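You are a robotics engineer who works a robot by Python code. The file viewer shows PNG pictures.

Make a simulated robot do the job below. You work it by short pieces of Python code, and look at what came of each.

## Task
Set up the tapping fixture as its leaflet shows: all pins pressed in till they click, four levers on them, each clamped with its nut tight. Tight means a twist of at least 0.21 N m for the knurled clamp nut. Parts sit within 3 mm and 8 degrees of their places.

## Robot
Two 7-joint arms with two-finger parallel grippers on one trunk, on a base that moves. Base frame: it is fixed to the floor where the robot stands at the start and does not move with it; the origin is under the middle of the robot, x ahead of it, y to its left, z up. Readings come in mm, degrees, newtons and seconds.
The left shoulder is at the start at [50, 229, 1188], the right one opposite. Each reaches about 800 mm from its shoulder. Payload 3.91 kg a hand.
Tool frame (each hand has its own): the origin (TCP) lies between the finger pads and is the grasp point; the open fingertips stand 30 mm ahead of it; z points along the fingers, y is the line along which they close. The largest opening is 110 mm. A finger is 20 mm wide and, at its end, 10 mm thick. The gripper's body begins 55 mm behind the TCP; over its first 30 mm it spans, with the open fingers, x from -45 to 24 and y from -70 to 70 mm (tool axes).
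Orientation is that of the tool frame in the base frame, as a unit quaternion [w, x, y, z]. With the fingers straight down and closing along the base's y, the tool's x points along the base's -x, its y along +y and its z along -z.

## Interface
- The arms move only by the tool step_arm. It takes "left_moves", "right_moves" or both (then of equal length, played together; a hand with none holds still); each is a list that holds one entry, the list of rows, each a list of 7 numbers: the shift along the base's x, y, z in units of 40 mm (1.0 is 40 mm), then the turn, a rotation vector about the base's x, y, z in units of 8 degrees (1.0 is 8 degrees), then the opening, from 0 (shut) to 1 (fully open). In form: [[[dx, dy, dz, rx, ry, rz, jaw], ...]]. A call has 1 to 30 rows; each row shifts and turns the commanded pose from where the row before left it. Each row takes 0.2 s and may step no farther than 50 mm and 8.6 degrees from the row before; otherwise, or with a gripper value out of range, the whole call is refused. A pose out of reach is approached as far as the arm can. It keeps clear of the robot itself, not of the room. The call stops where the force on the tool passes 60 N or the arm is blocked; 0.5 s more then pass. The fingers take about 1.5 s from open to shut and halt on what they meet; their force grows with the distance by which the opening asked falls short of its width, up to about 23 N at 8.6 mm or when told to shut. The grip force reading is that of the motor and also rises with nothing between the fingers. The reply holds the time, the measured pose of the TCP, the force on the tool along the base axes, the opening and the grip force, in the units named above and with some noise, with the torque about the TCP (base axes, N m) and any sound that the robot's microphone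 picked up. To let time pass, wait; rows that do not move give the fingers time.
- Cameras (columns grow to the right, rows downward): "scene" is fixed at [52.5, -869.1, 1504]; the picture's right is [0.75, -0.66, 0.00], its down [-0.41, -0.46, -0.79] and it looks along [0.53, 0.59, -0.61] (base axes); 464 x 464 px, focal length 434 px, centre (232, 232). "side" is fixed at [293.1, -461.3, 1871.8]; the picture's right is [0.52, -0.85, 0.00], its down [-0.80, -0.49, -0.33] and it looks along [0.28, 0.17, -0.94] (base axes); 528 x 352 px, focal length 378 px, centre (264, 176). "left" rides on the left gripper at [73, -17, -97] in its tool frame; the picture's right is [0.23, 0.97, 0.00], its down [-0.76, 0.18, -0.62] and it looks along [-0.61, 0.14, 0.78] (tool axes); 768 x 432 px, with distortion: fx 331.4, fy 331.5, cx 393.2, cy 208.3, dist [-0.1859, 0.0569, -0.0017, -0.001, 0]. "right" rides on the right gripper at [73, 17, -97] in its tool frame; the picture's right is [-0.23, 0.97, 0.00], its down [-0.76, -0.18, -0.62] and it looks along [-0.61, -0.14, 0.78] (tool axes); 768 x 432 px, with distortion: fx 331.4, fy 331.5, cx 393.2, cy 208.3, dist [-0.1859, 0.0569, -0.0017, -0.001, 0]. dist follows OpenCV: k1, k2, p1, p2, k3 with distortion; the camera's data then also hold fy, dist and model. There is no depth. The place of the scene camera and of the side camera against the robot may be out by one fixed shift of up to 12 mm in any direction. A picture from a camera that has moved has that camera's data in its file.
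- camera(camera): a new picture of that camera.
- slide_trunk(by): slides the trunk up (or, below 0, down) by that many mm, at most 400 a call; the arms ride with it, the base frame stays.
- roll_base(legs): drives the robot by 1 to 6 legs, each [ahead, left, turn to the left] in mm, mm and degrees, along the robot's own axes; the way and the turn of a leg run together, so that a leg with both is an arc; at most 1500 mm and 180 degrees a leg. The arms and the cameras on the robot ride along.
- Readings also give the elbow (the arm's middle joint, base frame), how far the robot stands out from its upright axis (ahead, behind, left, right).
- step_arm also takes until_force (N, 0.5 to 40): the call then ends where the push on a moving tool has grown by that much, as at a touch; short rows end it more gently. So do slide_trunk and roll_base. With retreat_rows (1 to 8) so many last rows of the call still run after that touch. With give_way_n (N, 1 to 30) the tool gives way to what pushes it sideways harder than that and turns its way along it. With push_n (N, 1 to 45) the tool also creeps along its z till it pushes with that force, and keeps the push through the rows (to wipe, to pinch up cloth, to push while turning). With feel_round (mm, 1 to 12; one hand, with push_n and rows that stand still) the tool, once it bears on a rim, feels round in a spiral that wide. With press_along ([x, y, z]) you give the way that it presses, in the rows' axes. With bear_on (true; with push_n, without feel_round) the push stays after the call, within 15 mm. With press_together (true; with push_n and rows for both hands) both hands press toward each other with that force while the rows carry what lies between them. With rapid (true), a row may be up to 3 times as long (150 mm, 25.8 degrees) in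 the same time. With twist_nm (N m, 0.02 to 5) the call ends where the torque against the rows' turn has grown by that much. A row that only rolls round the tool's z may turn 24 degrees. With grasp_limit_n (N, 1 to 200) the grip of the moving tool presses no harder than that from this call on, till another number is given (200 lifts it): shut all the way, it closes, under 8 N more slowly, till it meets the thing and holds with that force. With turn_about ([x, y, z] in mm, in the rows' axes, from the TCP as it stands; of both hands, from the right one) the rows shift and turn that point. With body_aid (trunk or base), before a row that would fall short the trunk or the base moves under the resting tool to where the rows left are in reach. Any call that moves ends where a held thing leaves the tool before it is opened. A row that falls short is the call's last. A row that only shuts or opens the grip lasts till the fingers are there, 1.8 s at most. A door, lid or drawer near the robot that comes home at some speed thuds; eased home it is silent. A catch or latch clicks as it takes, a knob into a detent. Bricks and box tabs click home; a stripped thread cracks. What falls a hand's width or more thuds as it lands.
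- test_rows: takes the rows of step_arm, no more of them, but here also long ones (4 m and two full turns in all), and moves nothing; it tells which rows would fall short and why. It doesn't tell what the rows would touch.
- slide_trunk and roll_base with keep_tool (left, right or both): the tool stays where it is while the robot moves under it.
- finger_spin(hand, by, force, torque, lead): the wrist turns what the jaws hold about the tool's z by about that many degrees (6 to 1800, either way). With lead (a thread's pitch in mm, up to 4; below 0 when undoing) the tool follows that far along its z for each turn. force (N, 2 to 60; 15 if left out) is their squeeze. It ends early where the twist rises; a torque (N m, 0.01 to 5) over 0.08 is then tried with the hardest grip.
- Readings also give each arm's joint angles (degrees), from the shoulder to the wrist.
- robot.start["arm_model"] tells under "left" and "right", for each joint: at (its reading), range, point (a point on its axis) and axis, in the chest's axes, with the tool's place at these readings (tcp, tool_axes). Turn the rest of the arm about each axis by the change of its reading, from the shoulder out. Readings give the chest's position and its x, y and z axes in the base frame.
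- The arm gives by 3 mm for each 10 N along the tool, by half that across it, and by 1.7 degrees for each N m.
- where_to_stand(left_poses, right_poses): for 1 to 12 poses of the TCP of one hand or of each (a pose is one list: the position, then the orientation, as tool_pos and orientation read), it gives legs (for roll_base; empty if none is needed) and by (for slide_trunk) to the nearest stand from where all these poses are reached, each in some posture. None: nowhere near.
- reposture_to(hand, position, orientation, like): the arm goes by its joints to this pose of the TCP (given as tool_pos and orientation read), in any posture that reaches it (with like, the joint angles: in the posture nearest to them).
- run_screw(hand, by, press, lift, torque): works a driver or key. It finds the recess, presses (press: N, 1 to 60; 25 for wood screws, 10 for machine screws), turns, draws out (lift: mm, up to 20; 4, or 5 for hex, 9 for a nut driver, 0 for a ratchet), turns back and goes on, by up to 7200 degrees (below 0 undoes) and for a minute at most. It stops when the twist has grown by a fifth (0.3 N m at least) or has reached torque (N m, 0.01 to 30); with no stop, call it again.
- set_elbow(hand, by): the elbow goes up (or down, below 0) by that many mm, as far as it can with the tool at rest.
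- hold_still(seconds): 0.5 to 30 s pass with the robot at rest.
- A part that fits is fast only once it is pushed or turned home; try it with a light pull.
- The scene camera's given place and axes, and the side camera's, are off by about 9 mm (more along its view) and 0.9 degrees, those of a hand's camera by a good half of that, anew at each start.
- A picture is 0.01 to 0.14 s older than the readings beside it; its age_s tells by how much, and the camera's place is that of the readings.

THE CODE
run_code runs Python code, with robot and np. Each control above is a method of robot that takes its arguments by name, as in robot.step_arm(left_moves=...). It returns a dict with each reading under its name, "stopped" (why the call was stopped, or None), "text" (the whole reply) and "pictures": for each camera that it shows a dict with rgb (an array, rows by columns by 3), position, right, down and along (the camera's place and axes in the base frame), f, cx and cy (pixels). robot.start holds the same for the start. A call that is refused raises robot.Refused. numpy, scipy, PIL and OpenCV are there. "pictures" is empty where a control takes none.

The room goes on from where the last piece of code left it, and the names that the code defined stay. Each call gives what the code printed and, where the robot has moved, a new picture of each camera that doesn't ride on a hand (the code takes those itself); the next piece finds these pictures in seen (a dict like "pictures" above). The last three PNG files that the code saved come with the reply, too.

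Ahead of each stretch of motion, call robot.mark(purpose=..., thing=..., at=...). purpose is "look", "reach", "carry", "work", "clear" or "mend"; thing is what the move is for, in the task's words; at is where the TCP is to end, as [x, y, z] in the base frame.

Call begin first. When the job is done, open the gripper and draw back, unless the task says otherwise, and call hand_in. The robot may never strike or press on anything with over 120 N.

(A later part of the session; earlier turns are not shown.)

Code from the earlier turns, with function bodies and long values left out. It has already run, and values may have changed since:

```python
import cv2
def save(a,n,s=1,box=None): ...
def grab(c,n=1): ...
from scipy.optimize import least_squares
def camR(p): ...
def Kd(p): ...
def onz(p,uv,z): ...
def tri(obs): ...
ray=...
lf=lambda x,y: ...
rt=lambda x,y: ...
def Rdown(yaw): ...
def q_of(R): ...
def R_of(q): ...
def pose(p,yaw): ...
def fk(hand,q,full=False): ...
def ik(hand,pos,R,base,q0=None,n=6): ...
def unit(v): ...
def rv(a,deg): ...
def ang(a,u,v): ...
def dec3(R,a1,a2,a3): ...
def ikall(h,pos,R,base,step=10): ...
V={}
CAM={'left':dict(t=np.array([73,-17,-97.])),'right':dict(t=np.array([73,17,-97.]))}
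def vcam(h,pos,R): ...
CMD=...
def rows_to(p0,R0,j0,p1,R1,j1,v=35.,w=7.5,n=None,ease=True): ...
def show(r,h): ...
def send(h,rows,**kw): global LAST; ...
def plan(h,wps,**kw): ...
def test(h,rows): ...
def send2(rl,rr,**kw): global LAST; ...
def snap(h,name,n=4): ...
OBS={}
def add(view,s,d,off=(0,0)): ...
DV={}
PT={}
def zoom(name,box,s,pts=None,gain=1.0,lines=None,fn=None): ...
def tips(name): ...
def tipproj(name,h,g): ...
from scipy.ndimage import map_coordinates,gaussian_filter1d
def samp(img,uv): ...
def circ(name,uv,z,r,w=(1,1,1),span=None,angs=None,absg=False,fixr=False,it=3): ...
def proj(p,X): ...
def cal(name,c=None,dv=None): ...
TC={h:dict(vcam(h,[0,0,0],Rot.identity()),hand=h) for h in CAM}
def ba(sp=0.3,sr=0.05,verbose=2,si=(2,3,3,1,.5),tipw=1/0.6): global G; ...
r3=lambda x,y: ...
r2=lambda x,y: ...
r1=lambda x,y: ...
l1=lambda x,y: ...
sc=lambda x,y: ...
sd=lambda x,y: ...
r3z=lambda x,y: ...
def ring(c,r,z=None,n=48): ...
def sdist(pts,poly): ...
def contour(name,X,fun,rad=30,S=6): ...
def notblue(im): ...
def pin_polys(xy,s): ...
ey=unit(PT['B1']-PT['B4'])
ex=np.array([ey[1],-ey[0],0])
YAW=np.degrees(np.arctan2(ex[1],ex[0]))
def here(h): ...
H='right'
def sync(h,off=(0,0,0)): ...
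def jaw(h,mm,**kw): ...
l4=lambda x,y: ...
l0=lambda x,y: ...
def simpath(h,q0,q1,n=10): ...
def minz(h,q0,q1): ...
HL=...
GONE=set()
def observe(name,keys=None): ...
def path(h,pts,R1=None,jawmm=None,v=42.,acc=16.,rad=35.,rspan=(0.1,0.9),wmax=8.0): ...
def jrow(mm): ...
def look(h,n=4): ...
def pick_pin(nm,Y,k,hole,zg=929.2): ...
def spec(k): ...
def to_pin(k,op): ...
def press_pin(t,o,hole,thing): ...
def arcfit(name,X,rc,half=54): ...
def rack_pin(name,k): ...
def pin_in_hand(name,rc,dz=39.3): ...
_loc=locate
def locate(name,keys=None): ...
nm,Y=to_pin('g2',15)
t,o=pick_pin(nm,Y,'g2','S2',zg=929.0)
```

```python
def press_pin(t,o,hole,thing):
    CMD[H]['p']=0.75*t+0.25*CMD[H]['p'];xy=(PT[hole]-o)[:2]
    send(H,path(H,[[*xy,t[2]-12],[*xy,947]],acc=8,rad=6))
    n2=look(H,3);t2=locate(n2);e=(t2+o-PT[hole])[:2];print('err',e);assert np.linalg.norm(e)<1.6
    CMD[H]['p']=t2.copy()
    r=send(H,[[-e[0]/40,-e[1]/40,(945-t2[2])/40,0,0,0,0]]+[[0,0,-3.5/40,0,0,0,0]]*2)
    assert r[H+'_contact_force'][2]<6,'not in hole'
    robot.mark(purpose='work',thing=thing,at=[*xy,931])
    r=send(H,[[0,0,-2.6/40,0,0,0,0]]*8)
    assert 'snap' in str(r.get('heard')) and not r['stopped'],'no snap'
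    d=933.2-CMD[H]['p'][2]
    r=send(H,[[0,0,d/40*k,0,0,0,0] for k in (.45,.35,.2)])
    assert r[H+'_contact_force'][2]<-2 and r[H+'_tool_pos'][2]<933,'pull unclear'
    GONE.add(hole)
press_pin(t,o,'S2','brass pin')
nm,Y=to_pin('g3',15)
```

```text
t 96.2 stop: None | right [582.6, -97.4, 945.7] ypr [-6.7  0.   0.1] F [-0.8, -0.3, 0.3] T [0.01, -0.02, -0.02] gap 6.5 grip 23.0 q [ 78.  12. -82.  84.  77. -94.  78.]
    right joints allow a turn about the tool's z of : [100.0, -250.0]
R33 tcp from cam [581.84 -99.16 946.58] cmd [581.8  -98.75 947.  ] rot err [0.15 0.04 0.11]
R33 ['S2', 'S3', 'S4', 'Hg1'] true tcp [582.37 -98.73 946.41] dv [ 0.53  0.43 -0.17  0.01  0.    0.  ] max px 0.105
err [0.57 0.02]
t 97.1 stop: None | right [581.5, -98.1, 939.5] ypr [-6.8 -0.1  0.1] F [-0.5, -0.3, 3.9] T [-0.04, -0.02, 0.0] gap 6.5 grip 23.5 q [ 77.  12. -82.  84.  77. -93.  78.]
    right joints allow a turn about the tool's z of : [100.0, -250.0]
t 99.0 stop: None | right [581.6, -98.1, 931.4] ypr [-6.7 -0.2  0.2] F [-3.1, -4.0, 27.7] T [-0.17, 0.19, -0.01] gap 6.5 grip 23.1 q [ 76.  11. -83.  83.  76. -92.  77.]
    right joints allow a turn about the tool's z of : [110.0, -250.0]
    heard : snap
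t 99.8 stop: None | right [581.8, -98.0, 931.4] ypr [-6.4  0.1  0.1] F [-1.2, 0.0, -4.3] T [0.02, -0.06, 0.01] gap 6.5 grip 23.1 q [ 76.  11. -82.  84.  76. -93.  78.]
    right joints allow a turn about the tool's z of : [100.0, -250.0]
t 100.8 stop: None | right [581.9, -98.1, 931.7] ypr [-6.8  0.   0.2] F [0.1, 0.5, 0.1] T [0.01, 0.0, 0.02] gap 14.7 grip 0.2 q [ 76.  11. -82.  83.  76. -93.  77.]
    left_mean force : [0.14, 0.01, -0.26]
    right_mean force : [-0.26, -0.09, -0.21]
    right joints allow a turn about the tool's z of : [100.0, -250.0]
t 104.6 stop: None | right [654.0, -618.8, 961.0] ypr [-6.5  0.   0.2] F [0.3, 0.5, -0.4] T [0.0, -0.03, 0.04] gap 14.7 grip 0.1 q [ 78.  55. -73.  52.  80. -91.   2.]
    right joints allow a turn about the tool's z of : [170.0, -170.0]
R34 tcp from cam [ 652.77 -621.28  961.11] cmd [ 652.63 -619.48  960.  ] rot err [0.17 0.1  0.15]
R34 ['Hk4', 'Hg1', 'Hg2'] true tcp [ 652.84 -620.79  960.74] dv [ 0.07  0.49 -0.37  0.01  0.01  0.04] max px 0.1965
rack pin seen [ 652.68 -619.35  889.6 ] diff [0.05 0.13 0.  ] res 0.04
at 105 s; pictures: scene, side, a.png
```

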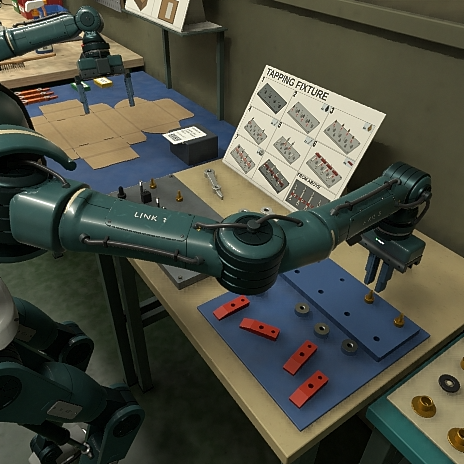

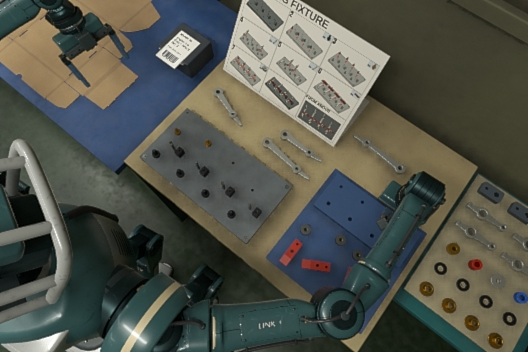

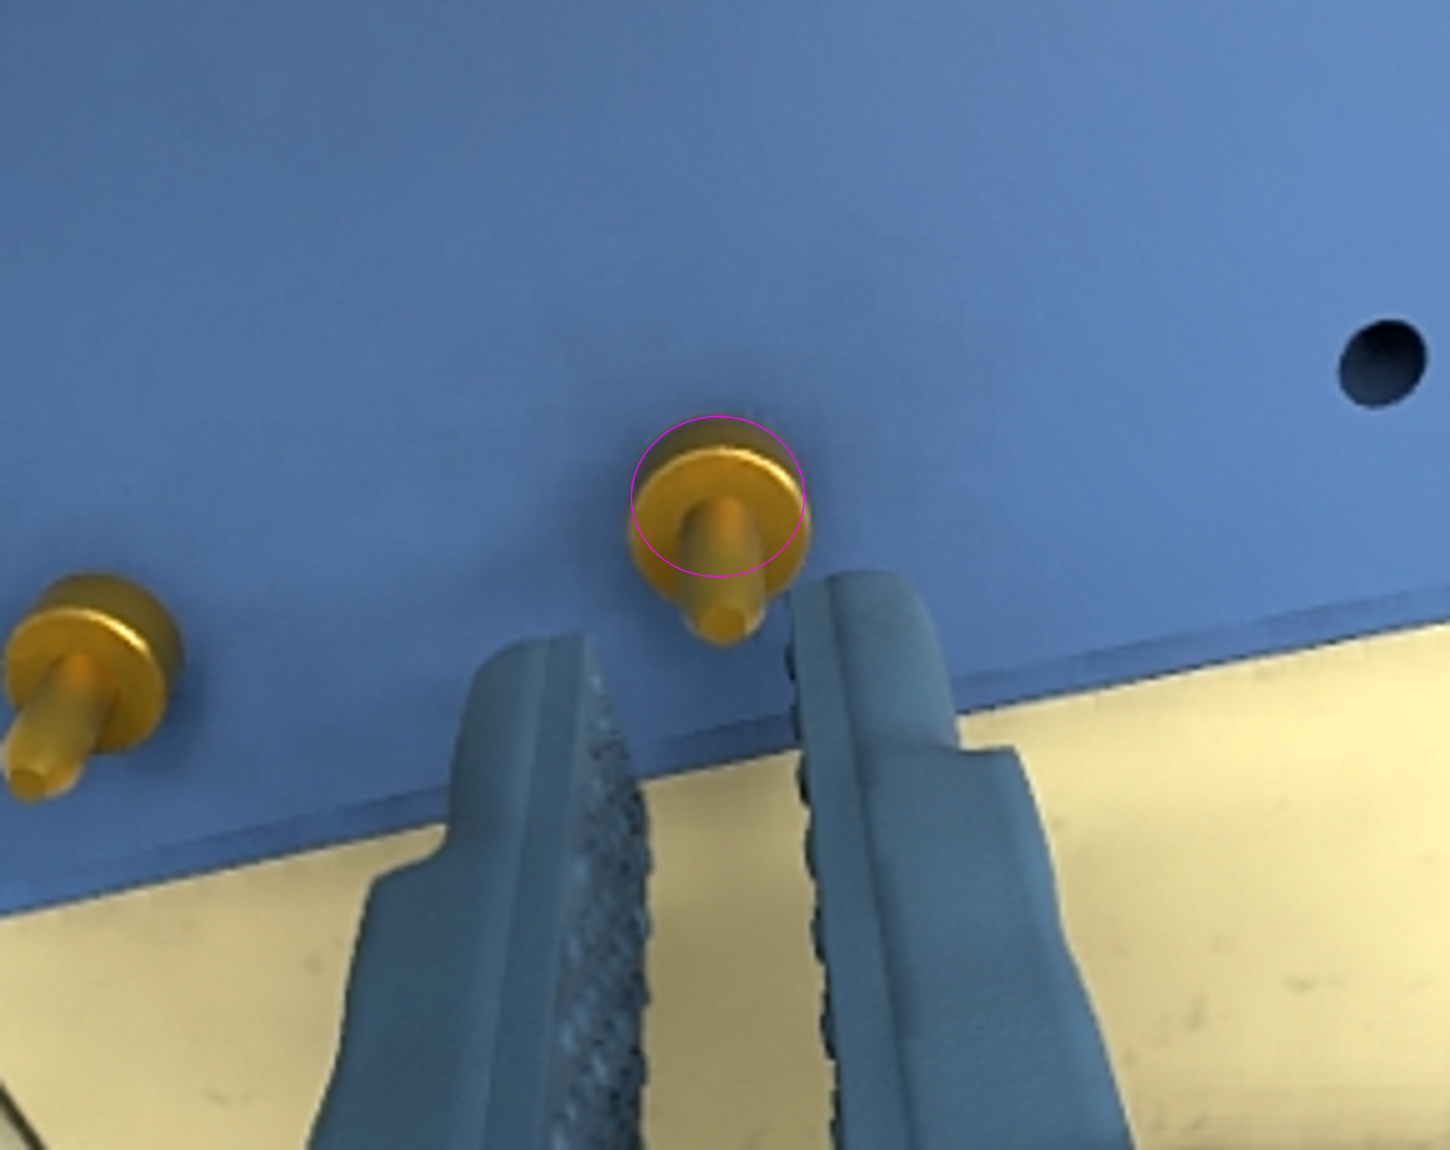

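```python
OBS.pop(('R33','S2'),None)
def pick_pin(nm,Y,k,hole,zg=929.2):
    Yw=Y+DV[nm][:3];CMD[H]['p'][:2]=0.6*CMD[H]['p'][:2]+0.4*V[nm]['cmd'][:2];p=CMD[H]['p'];xy=Yw[:2]
    send(H,path(H,[[*xy,p[2]-8],[*xy,zg]],acc=8,rad=5))
    r=jaw(H,0);g=r[H+'_finger_gap'];assert 5<g<8.5,g
    robot.mark(purpose='carry',thing='brass pin',at=[*PT[hole][:2],931])
    rows=path(H,[[*xy,1005],[*PT[hole][:2],1008],[*PT[hole][:2],971]],YAW,0,rad=[45,28])
    tx=robot.test_rows(**{H+'_moves':[[[float(x) for x in row] for row in rows]]})['text'];assert 'every row' in tx,tx
    send(H,rows);GONE.discard('H'+k)
    nm=look(H);t=locate(nm);o=pin_in_hand(nm,9);print('err',(t+o-PT[hole])[:2])
    zoom(nm,(250,20,540,250),5,lines=HL+[ring(t+o,9)],gain=1.5,fn='a.png')
    return t,o
t,o=pick_pin(nm,Y,'g3','S3',zg=929.0)
assert np.linalg.norm(o[:2])<1.5 and np.linalg.norm((t+o-PT['S3'])[:2])<3.5
press_pin(t,o,'S3','brass pin')
nm,Y=to_pin('g4',15)
```

```text
t 105.9 stop: None | right [652.5, -619.1, 929.2] ypr [-6.7  0.   0.1] F [0.4, 0.1, 0.4] T [0.04, -0.02, -0.02] gap 14.7 grip 0.1 q [ 74.  55. -73.  51.  80. -88.   2.]
    right joints allow a turn about the tool's z of : [170.0, -170.0]
t 106.4 stop: None | right [652.6, -619.0, 929.2] ypr [-6.7  0.   0.1] F [0.5, 0.3, 0.7] T [0.0, 0.02, 0.01] gap 6.7 grip 22.9 q [ 74.  55. -73.  51.  80. -88.   2.]
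    left_mean force : [0.01, -0.09, -0.16]
    right_mean force : [-0.17, -0.34, 0.44]
    right joints allow a turn about the tool's z of : [170.0, -170.0]
t 110.0 stop: None | right [571.6, -189.2, 972.2] ypr [-6.8 -0.  -0.1] F [0.7, -0.2, -0.5] T [0.0, 0.01, 0.0] gap 6.7 grip 23.1 q [ 78.  28. -78.  98.  80. -97.  76.]
    right joints allow a turn about the tool's z of : [100.0, -240.0]
R35 tcp from cam [ 571.06 -191.3   972.89] cmd [ 570.63 -190.05  971.  ] rot err [-0.07  0.12 -0.02]
R35 ['S3', 'S4', 'Hk1', 'Hk2', 'Hg1', 'Hg2'] true tcp [ 570.66 -189.96  971.33] dv [-0.39  1.34 -1.56  0.06  0.    0.  ] max px 0.138
collar [ 571.07 -189.84  932.03] offset [  0.41   0.11 -39.3 ] res 0.03
err [0.44 0.21]
t 111.1 stop: None | right [569.5, -188.9, 948.3] ypr [-6.8 -0.  -0.1] F [0.1, -0.2, -1.1] T [0.03, 0.0, 0.02] gap 6.7 grip 23.0 q [ 75.  28. -80.  98.  78. -95.  75.]
    right joints allow a turn about the tool's z of : [100.0, -240.0]
R36 tcp from cam [ 569.29 -189.04  946.67] cmd [ 570.22 -190.17  947.  ] rot err [0.03 0.17 0.05]
R36 ['S4', 'Hk1', 'Hk2', 'Hg2'] true tcp [ 569.81 -189.78  947.26] dv [ 0.52 -0.74  0.59  0.04 -0.   -0.03] max px 0.2385
err [-0.41  0.39]
t 112.0 stop: None | right [571.6, -190.2, 939.4] ypr [-6.8 -0.  -0.1] F [-0.8, 0.3, 3.6] T [0.0, 0.03, -0.01] gap 6.7 grip 22.7 q [ 75.  28. -80.  97.  77. -94.  75.]
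    right joints allow a turn about the tool's z of : [100.0, -240.0]
t 113.9 stop: None | right [570.3, -189.3, 931.0] ypr [-6.8 -0.3  0. ] F [-3.3, -3.6, 28.5] T [-0.1, 0.19, -0.01] gap 6.7 grip 23.2 q [ 74.  28. -80.  97.  76. -94.  74.]
    right joints allow a turn about the tool's z of : [100.0, -240.0]
    heard : snap
t 114.7 stop: None | right [570.5, -189.3, 931.1] ypr [-6.7  0.   0. ] F [0.6, 0.5, -3.9] T [0.02, -0.08, 0.0] gap 6.7 grip 23.3 q [ 74.  28. -81.  97.  77. -93.  75.]
    right joints allow a turn about the tool's z of : [100.0, -240.0]
t 115.7 stop: None | right [570.6, -189.3, 931.4] ypr [-6.7  0.   0. ] F [-0.6, 0.6, 1.1] T [-0.02, 0.0, 0.0] gap 14.6 grip 0.0 q [ 74.  28. -81.  97.  77. -93.  75.]
    left_mean force : [-0.24, 0.07, 0.06]
    right_mean force : [-0.07, -0.23, 0.06]
    right joints allow a turn about the tool's z of : [100.0, -240.0]
t 119.6 stop: None | right [642.9, -688.7, 961.5] ypr [-6.7  0.1  0.1] F [-0.3, 0.2, -0.2] T [0.02, 0.0, 0.01] gap 14.6 grip 0.1 q [ 80.  52. -72.  32.  78. -90. -14.]
    right joints allow a turn about the tool's z of : [180.0, -160.0]
R37 tcp from cam [ 643.28 -690.19  958.37] cmd [ 644.43 -689.04  960.  ] rot err [-0.02  0.19  0.08]
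R37 ['Hg2', 'Hg3'] true tcp [ 643.42 -690.97  960.33] dv [ 0.15 -0.78  1.95 -0.   -0.    0.01] max px 0.08549999999999999
rack pin seen [ 644.38 -689.12  889.6 ] diff [-0.06 -0.09  0.  ] res 0.02
at 120 s; pictures: scene, side, a.png
```

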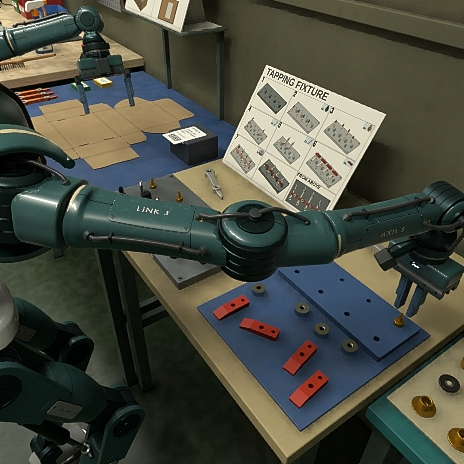

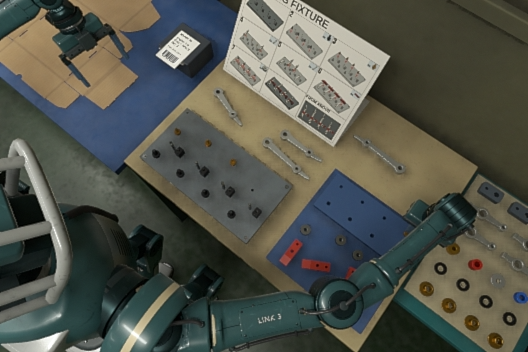

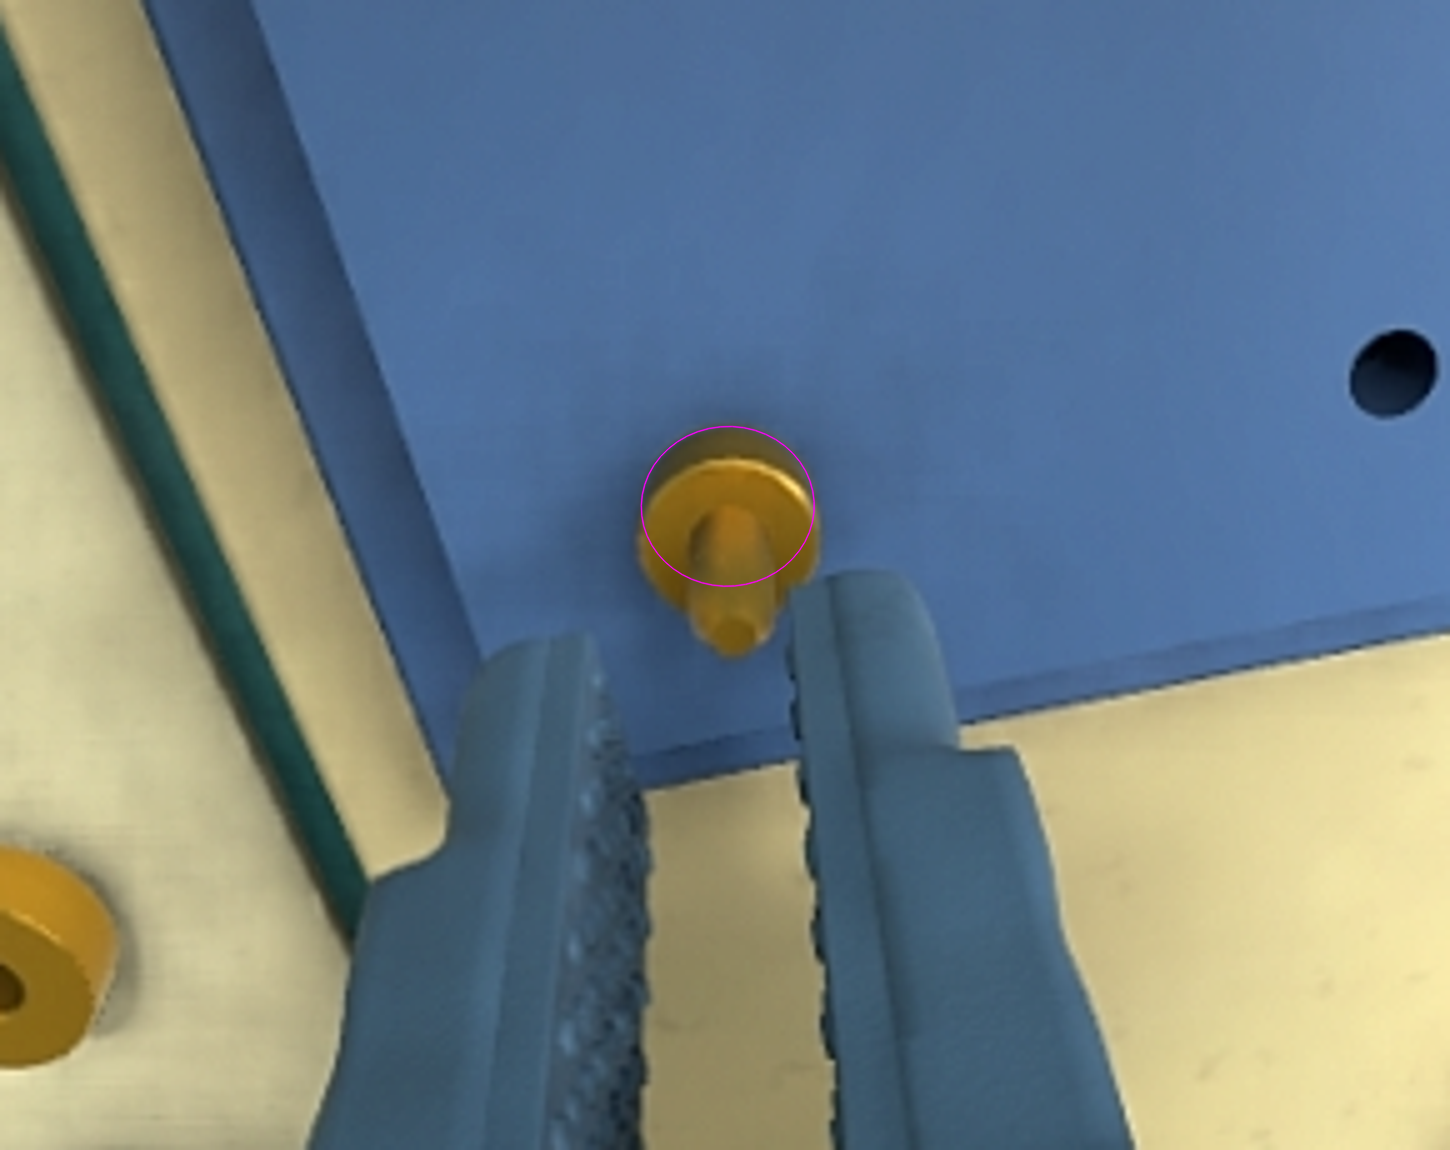

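```python
t,o=pick_pin(nm,Y,'g4','S4',zg=929.0)
assert np.linalg.norm(o[:2])<1.5 and np.linalg.norm((t+o-PT['S4'])[:2])<3.5
press_pin(t,o,'S4','brass pin')
def ortho(name,c,z,w,h,yaw=0,s=6,gain=1):
    u=np.array([np.cos(np.radians(yaw)),np.sin(np.radians(yaw)),0]);v=np.array([u[1],-u[0],0])
    a,b=np.meshgrid((np.arange(w*s)+.5)/s-w/2,(np.arange(h*s)+.5)/s-h/2)
    X=np.r_[c[:2],z]+a[...,None]*u+b[...,None]*v;uv=(proj(cal(name),X.reshape(-1,3))-.5).reshape(h*s,w*s,2).astype(np.float32)
    return np.clip(cv2.remap(V[name]['rgb'],uv[...,0],uv[...,1],cv2.INTER_CUBIC)*float(gain),0,255).astype(np.uint8)
print(list(V))
zoom('R3',(500,65,760,210),6,fn='a.png');zoom('R7',(470,50,730,190),6,fn='b.png');zoom('R35',(0,0,768,330),2,fn='c.png');
```

```text
t 120.8 stop: None | right [644.9, -688.4, 929.3] ypr [-6.7  0.1 -0. ] F [0.4, 0.5, -1.3] T [-0.02, -0.01, 0.01] gap 14.6 grip 0.0 q [ 76.  51. -71.  30.  79. -87. -14.]
    right joints allow a turn about the tool's z of : [180.0, -150.0]
t 121.6 stop: None | right [644.9, -688.4, 929.3] ypr [-6.7  0.1 -0. ] F [-0.8, -0.3, 0.5] T [-0.01, -0.02, 0.01] gap 6.5 grip 22.7 q [ 76.  51. -71.  30.  79. -87. -14.]
    left_mean force : [0.09, 0.0, 0.02]
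    right_mean force : [-0.21, 0.18, -0.27]
    right joints allow a turn about the tool's z of : [180.0, -150.0]
t 125.0 stop: None | right [532.5, -275.7, 971.7] ypr [-6.7  0.1  0.1] F [0.9, -0.8, -0.4] T [0.02, -0.03, 0.01] gap 6.5 grip 23.3 q [ 75.  45. -76. 113.  82. -97.  73.]
    right joints allow a turn about the tool's z of : [100.0, -240.0]
R38 tcp from cam [ 530.69 -276.99  970.93] cmd [ 531.88 -278.13  971.  ] rot err [0.06 0.12 0.05]
R38 ['S4', 'c1h', 'c1m', 'Hk1', 'Hk2', 'Hk3', 'Hk4', 'Hg1'] true tcp [ 530.61 -276.86  971.07] dv [-0.08  0.12  0.14  0.06  0.03 -0.01] max px 0.129
collar [ 530.17 -276.58  931.77] offset [ -0.44   0.28 -39.3 ] res 0.02
err [-1.7   1.54]
t 126.0 stop: None | right [533.9, -278.4, 948.3] ypr [-6.8  0.   0. ] F [0.2, -1.3, -0.3] T [-0.01, -0.01, -0.01] gap 6.5 grip 22.9 q [ 74.  46. -79. 112.  79. -94.  72.]
    right joints allow a turn about the tool's z of : [100.0, -240.0]
R39 tcp from cam [ 532.35 -279.1   947.59] cmd [ 532.31 -278.4   947.  ] rot err [-0.13  0.14  0.05]
R39 ['c1h', 'Hk1', 'Hk2', 'Hk4'] true tcp [ 533.13 -279.18  947.  ] dv [ 0.77 -0.08 -0.59  0.16 -0.   -0.  ] max px 0.207
err [ 0.82 -0.77]
t 126.9 stop: None | right [531.7, -277.7, 939.7] ypr [-6.8  0.   0. ] F [0.3, -0.9, 3.1] T [-0.03, -0.04, -0.01] gap 6.5 grip 23.3 q [ 73.  46. -79. 112.  78. -93.  72.]
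    right joints allow a turn about the tool's z of : [100.0, -240.0]
t 128.8 stop: None | right [532.2, -277.0, 931.3] ypr [-6.7 -0.3  0. ] F [-3.1, -3.3, 29.7] T [-0.09, 0.19, -0.06] gap 6.5 grip 23.1 q [ 72.  45. -80. 111.  77. -92.  71.]
    right joints allow a turn about the tool's z of : [100.0, -240.0]
    heard : snap
t 129.6 stop: None | right [532.5, -277.1, 931.4] ypr [-6.8  0.1 -0. ] F [0.6, -0.5, -4.3] T [-0.01, 0.01, 0.0] gap 6.5 grip 24.0 q [ 72.  46. -80. 112.  77. -92.  72.]
    right joints allow a turn about the tool's z of : [100.0, -240.0]
['L0', 'R0', 'L1', 'R1', 'L2', 'R2', 'L3', 'R3', 'L4', 'SC', 'SD', 'R4', 'R5', 'R6', 'R7', 'SC7', 'R8', 'R9', 'L9', 'R10', 'R11', 'R12', 'R21', 'R22', 'R23', 'R24', 'R25', 'R26', 'R27', 'L28', 'R29', 'R30', 'R31', 'R32', 'R33', 'R34', 'R35', 'R36', 'R37', 'R38', 'R39']
at 130 s; pictures: scene, side, a.png, b.png, c.png
```

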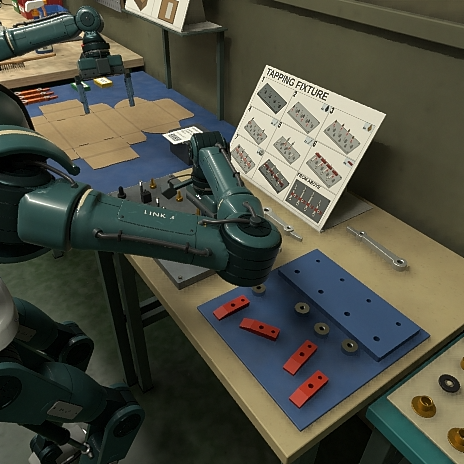

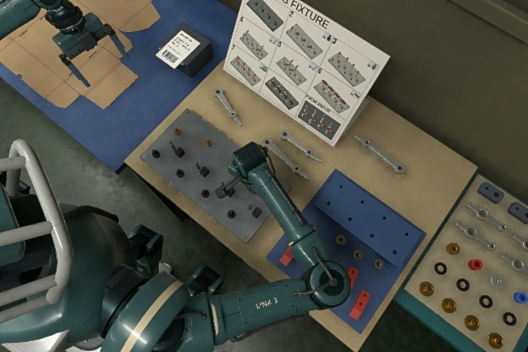

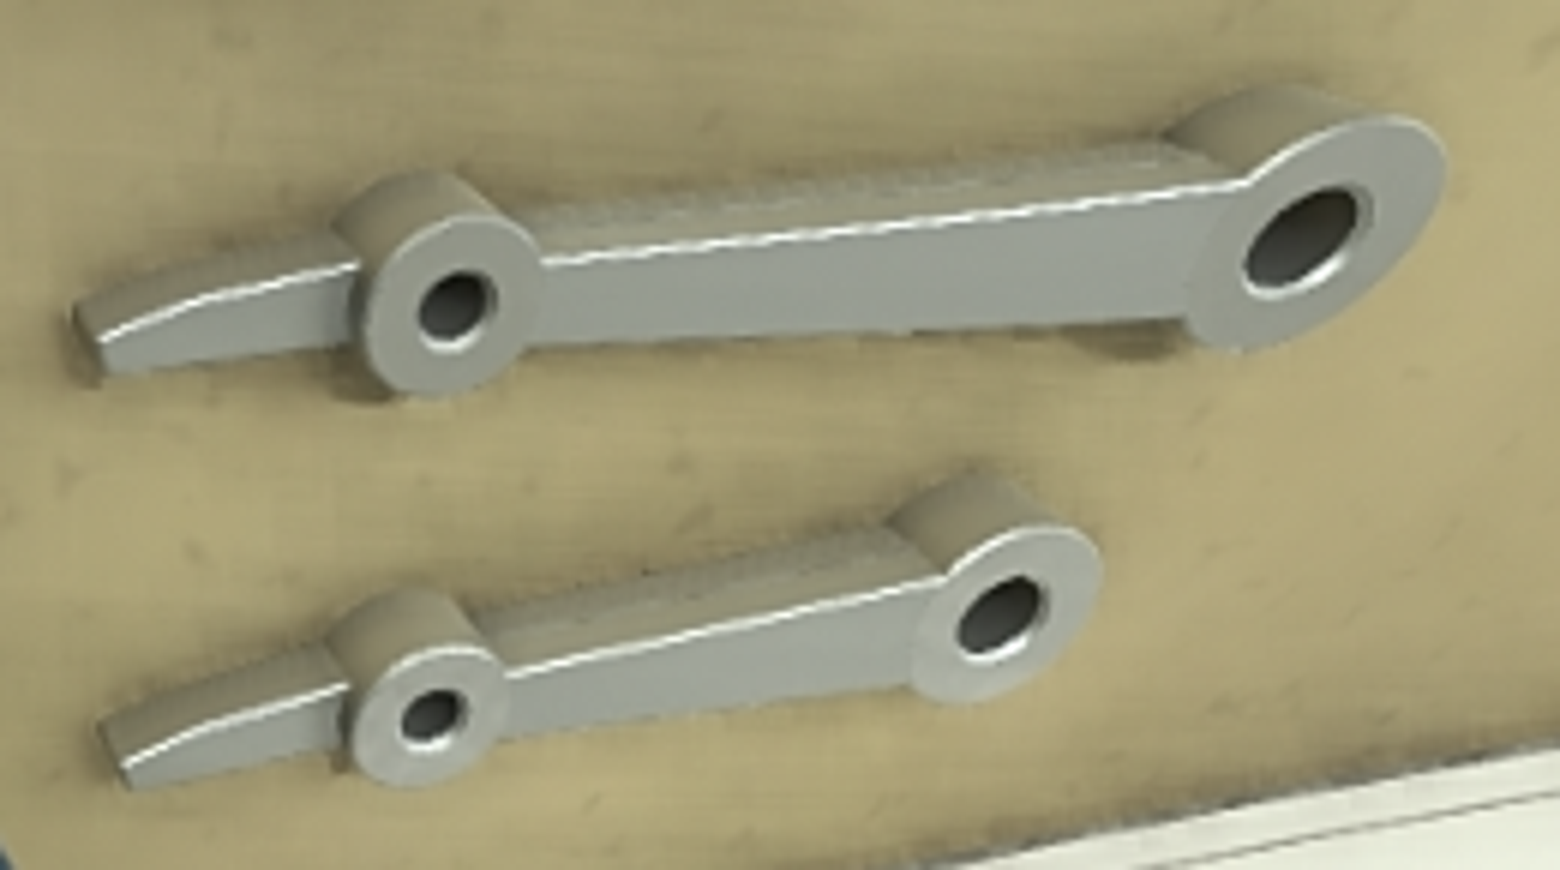

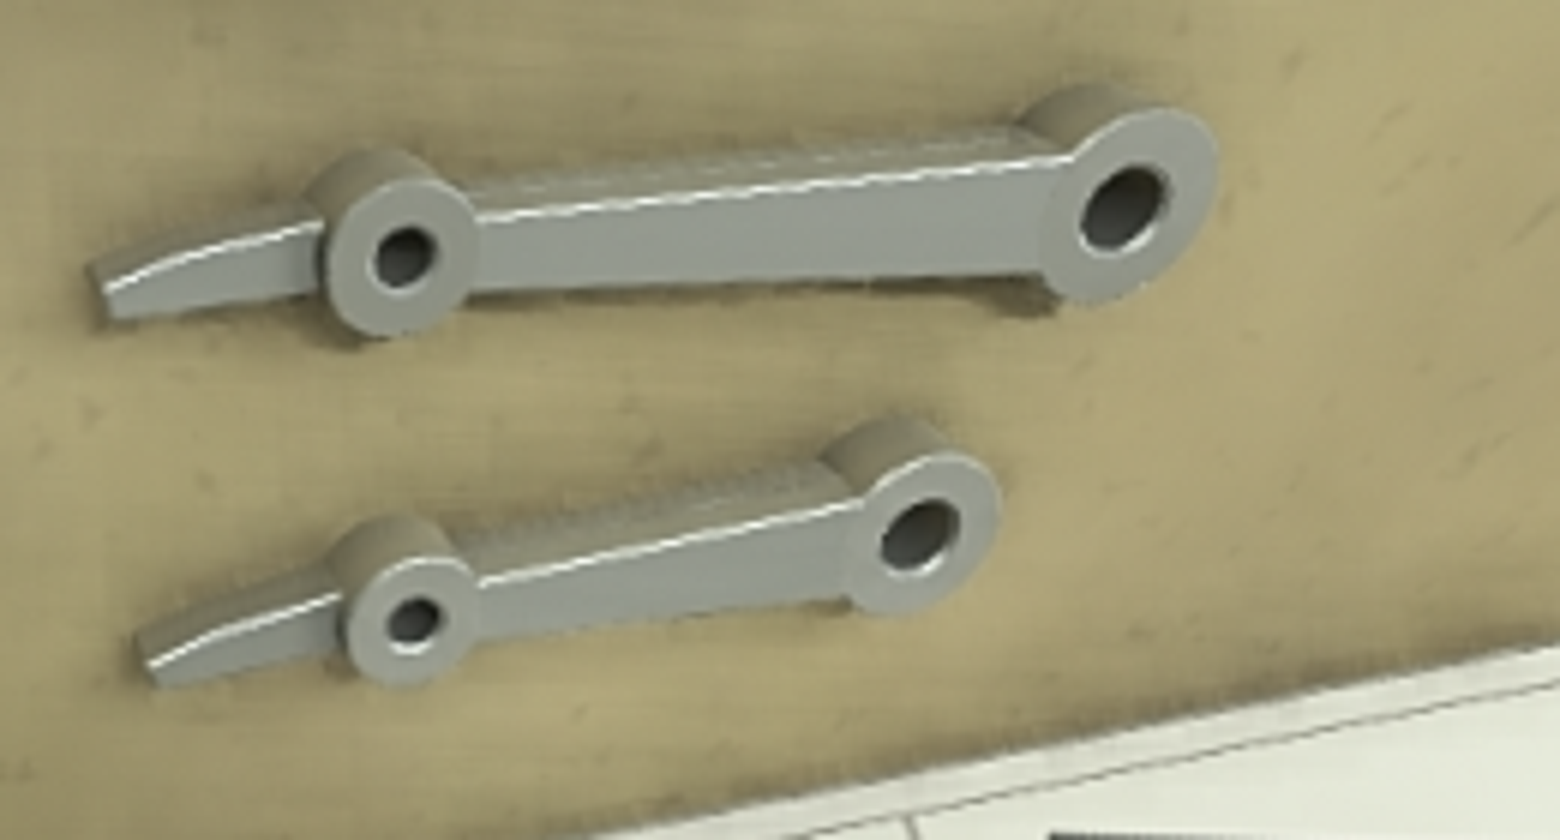

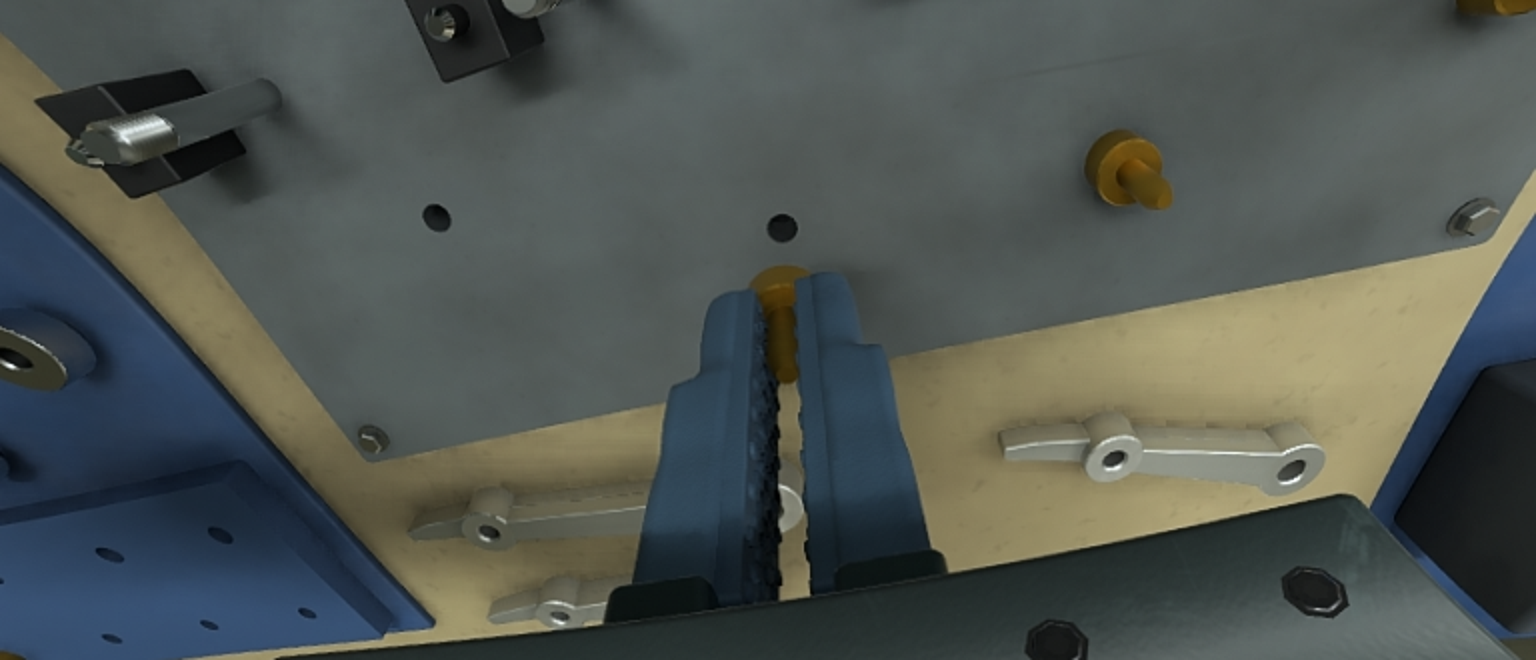

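```python
z3=lambda x,y:(cal('R3'),(500+x/6,65+y/6));z7=lambda x,y:(cal('R7'),(470+x/6,50+y/6));v2=lambda n,x,y:(cal(n),(x/2,y/2))
EY={}
for k,o in dict(Bb=[z3(1310,240),z7(1127,209),v2('L1',605,268),v2('R8',973,517)],Bs=[z3(458,311),z7(405,259),v2('L1',436,202),v2('R35',488,533)],
 Cb=[z3(1001,620),z7(922,537),v2('L1',558,322)],Cs=[z3(433,719),z7(414,624),v2('R35',559,616),v2('R1',1004,395)],
 Ab=[v2('L1',885,399),v2('R35',1293,470),v2('R8',1311,488),v2('L4',1119,328)],As=[v2('L1',794,335),v2('R35',1114,459),v2('R8',1195,483)],
 Db=[v2('L1',158,337),v2('R2',738,566),v2('R1',756,517),sc(1281,446),sd(1159,671)],Ds=[v2('R2',900,551),v2('R1',877,510),sc(1128,331),sd(1027,569)]).items():
    EY[k],e=tri(o);print(k,EY[k],e)
for l in 'ABCD':
    d=EY[l+'s']-EY[l+'b'];print(l,np.linalg.norm(d[:2]),np.degrees(np.arctan2(d[1],d[0])))
def lev_img(name,l,z,s=8):
    d=EY[l+'s']-EY[l+'b'];return ortho(name,EY[l+'b']+unit(d)*70,z,190,44,np.degrees(np.arctan2(d[1],d[0])),s)
save(np.vstack([lev_img('R7','B',888),lev_img('R7','C',888),lev_img('L1','A',888),lev_img('R1','D',888)]),'a.png')
# table height from speckles
def tz(n1,n2,c,w,h):
    best=[]
    for z in np.arange(868,880,.25):
        a,b=[ortho(n,c,z,w,h,0,2).astype(np.float32).mean(2) for n in (n1,n2)]
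        a,b=[cv2.GaussianBlur(i,(0,0),1.5)-cv2.GaussianBlur(i,(0,0),6) for i in (a,b)]
        best.append(((a*b).sum()/np.sqrt((a*a).sum()*(b*b).sum()),z))
    return max(best)
print(tz('R35','R30',[650,-70],50,100),tz('R3','R35',[625,-350],25,80),tz('R32','R30',[660,-50],70,80),tz('R29','R31',[740,-520],60,100))
```

```text
Bb [ 677.35 -236.53  885.17] [0.8  0.4  0.6  0.44]
Bs [ 651.57 -349.8   885.61] [0.6  0.29 0.73 0.18]
Cb [ 726.1  -267.04  884.86] [0.77 0.07 0.79]
Cs [ 713.34 -354.73  885.31] [0.56 0.47 0.22 0.51]
Ab [740.38 -23.07 884.42] [1.44 0.36 1.01 0.68]
As [ 698.95 -103.83  887.04] [0.11 0.38 0.29]
Db [ 805.31 -594.78  886.79] [1.92 0.94 0.74 1.2  1.8 ]
Ds [ 828.63 -480.48  884.91] [1.44 2.38 2.02 0.71]
A 90.76043928097855 -117.15724936469353
B 116.16010631187925 -102.8194760861957
C 88.61765874128884 -98.28307450746021
D 116.65455541571022 78.4663201504842
(np.float32(0.056022346), np.float64(879.75)) (np.float32(0.709203), np.float64(877.5)) (np.float32(0.018227628), np.float64(879.75)) (np.float32(0.096403025), np.float64(869.5))
at 130 s; pictures: a.png
```

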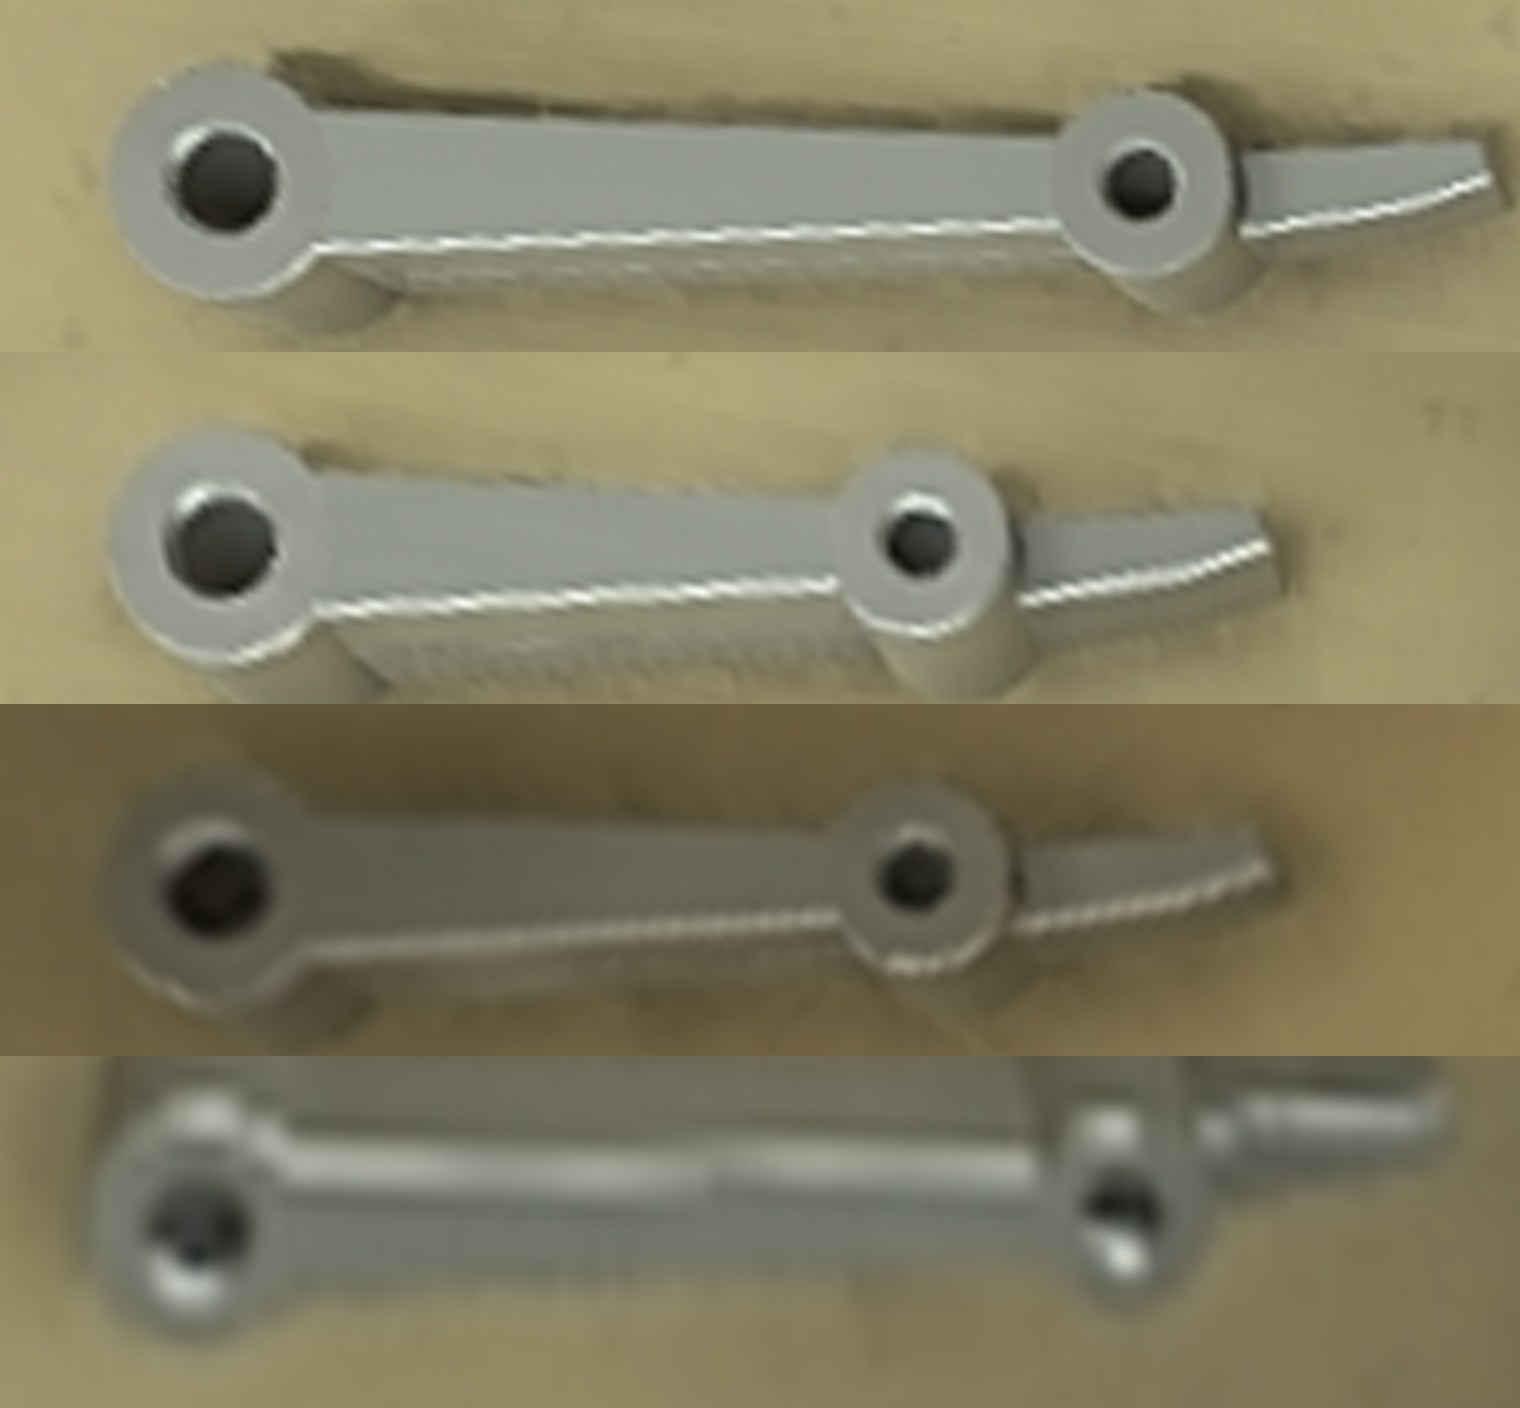

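```python
c=cal(TC['right'])
for x,y in [(857,325),(1010,310),(1095,545),(1170,553),(1245,800),(1370,1120)]:
    o_,v_=ray(c,(290+x/7,90+y/7));X=o_+v_*(9.4-o_[0])/v_[0];print('finger y-gap/2',round(X[1]-9,1),'z',round(X[2],1))
def box(c,u,hx,hy,z0,z1):
    u=np.r_[u[:2],0];v=np.array([-u[1],u[0],0]);return np.array([np.r_[c[:2],z]+a*hx*u+b*hy*v for z in (z0,z1) for a,b in ((1,1),(1,-1),(-1,-1),(-1,1))])
def cyl(c,r,z0,z1,n=24): return np.r_[ring(c,r,z0,n)[:-1],ring(c,r,z1,n)[:-1]]
def handmask(name):
    p=V[name]
    if p['hand'] not in CAM: return []
    c=cal(TC[p['hand']]);g=p['gap']/2;out=[]
    for s in (1,-1):
        out.append(proj(c,[[x,s*(g+y),z] for x in (11.5,-11.5) for y,z in ((-.3,31.5),(11.5,31.5),(16,8),(-.3,-40),(20,-40))]))
    out.append(np.array([[-50,350],[820,225],[820,500],[-50,500]]) if p['hand']=='right' else np.array([[-50,222],[820,340],[820,500],[-50,500]]))
    return [o.astype(float) for o in out]
def silpts(name,c,shapes,occ=(),step=2.0):
    hh,ww=V[name]['rgb'].shape[:2];U=[]
    for s in list(shapes)+list(occ):
        d=s-c['position'];ok=(d@c['along']/np.linalg.norm(d,axis=1)).min()>0.5;U.append(proj(c,s) if ok else None)
    M=handmask(name);out=[]
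    for k,u in enumerate(U[:len(shapes)]):
        if u is None: continue
        h=cv2.convexHull(u.astype(np.float32),returnPoints=False).ravel();h2=np.roll(h,-1);e=u[h2]-u[h];l=np.linalg.norm(e,axis=1);cs=np.r_[0,np.cumsum(l)]
        s=np.arange(step/2,cs[-1],step);i=np.searchsorted(cs,s)-1;t=(s-cs[i])/l[i];uv=u[h[i]]+e[i]*t[:,None]
        n=np.c_[e[i,1],-e[i,0]]/l[i][:,None]
        if ((uv-u[h].mean(0))*n).sum()<0: n=-n
        ok=(uv[:,0]>3)&(uv[:,1]>3)&(uv[:,0]<ww-3)&(uv[:,1]<hh-3)
        for m in M: ok&=sdist(uv,m)>2
        for k2,u2 in enumerate(U):
            if k2!=k and u2 is not None: ok&=sdist(uv,u2)>2
        for j in np.where(ok)[0]: out.append((k,h[i[j]],h2[i[j]],t[j],*uv[j],*n[j]))
    return np.array(out).reshape(-1,8)
def edges(name,uv,n,rng,thr=5):
    ds=np.arange(-rng-1,rng+1.01,.25);I=samp(V[name]['rgb'],(uv[:,None]+n[:,None]*ds[None,:,None]).reshape(-1,2)).reshape(len(uv),len(ds),3)
    Gd=np.linalg.norm(gaussian_filter1d(I,2,axis=1,order=1,mode='nearest'),axis=2)*4
    i=Gd.argmax(1);g=Gd.max(1);W=np.clip(Gd-0.6*g[:,None],0,None)*(abs(np.arange(len(ds))[None]-i[:,None])<7)+1e-12
    d=(W*ds).sum(1)/W.sum(1);return d,(g>thr)&(abs(d)<rng)
def efit(views,model,x0,sig,camf=None,occ=None,rngs=(4,2.5,2),thr=5,xp=None):
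    x=np.array(x0,float);xp=x.copy() if xp is None else xp;camf=camf or (lambda v,x:cal(v))
    for rng in rngs:
        D=[];sh=model(x);off=np.r_[0,np.cumsum([len(s) for s in sh])]
        for v in views:
            S=silpts(v,camf(v,x),sh,occ(v) if occ else ())
            if not len(S): continue
            d,ok=edges(v,S[:,4:6],S[:,6:8],rng,thr);S=S[ok];k=S[:,0].astype(int)
            D.append((v,off[k]+S[:,1].astype(int),off[k]+S[:,2].astype(int),S[:,3:4],S[:,4:6]+S[:,6:8]*d[ok,None],S[:,6:8]))
        def f(x):
            A=np.concatenate(model(x))
            return np.concatenate([((proj(camf(v,x),A[i]*(1-t)+A[j]*t)-uv)*n).sum(1)/0.3 for v,i,j,t,uv,n in D]+[(x-xp)/sig])
        s=least_squares(f,x,loss='cauchy',f_scale=1.5,max_nfev=15);x=s.x
    n=len(s.fun)-len(x)
    return x,n,round(float(np.median(abs(s.fun[:n]))*0.3),2) if n else None,np.sqrt(np.diag(np.linalg.pinv(s.jac.T@s.jac)))
ZP=891.6
def stn(i,a,b): return PT['B%d'%i]+a*ex+b*ey
def fixture(x):
    a,bs,bh,bb,hx,hy,zb,zs,rs,zh,rh=x;out=[]
    for i in (1,2,3,4):
        out+=[box(stn(i,a,bb),ex,hx,hy,ZP,zb),np.r_[cyl(stn(i,a,bs),rs,ZP,zs-.7),ring(stn(i,a,bs),rs-.7,zs,24)[:-1]],np.r_[cyl(stn(i,a,bh),rh,zb,zh-1.5),ring(stn(i,a,bh),rh-1.2,zh,24)[:-1]]]
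    return out
print('heel pin',tri([(cal('R9'),(250+1195/5,20+917/5)),v2('R8',925,270),v2('R35',438,25)]),PT['B3'])
X,_=tri([(cal('R9'),(250+1195/5,20+917/5)),v2('R8',925,270),v2('R35',438,25)]);print((X-PT['B3'])@ex,(X-PT['B3'])@ey)
FX=efit(['R8','R9','R22','R25','R27','R30','R35','R38','L1','R1'],fixture,[44,-27.5,-50.5,-50.5,11,9,914,938,4,922,3],np.ones(11)*2);print(FX);FX=FX[0]
def hullines(name,shapes):
    c=cal(name);out=[]
    for s in shapes:
        d=s-c['position']
        if (d@c['along']/np.linalg.norm(d,axis=1)).min()<0.5: continue
        h=cv2.convexHull(proj(c,s).astype(np.float32),returnPoints=False).ravel();out.append(s[np.r_[h,h[0]]])
    return out
zoom('R22',(130,90,700,270),2.7,lines=hullines('R22',fixture(FX)),gain=1.5,fn='a.png');zoom('R38',(200,0,700,150),3,lines=hullines('R38',fixture(FX)),gain=1.5,fn='b.png');
```

```text
finger y-gap/2 1.4 z 29.8
finger y-gap/2 10.0 z 27.7
finger y-gap/2 11.2 z 2.5
finger y-gap/2 14.4 z 0.6
finger y-gap/2 14.4 z -17.9
finger y-gap/2 15.4 z -35.9
heel pin (array([ 492.88, -232.21,  925.1 ]), array([0.32, 0.35, 0.08])) [ 455.36 -176.25  891.58]
43.89387183944241 -51.10911498718248
(array([ 44.03, -27.96, -53.44, -51.51,  10.72,   8.14, 916.6 , 935.43,   3.87, 920.47,   4.11]), 2687, 0.22, array([0.01, 0.01, 0.82, 0.01, 0.01, 0.01, 0.02, 0.08, 0.01, 1.07, 1.82]))
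at 130 s; pictures: a.png, b.png
```

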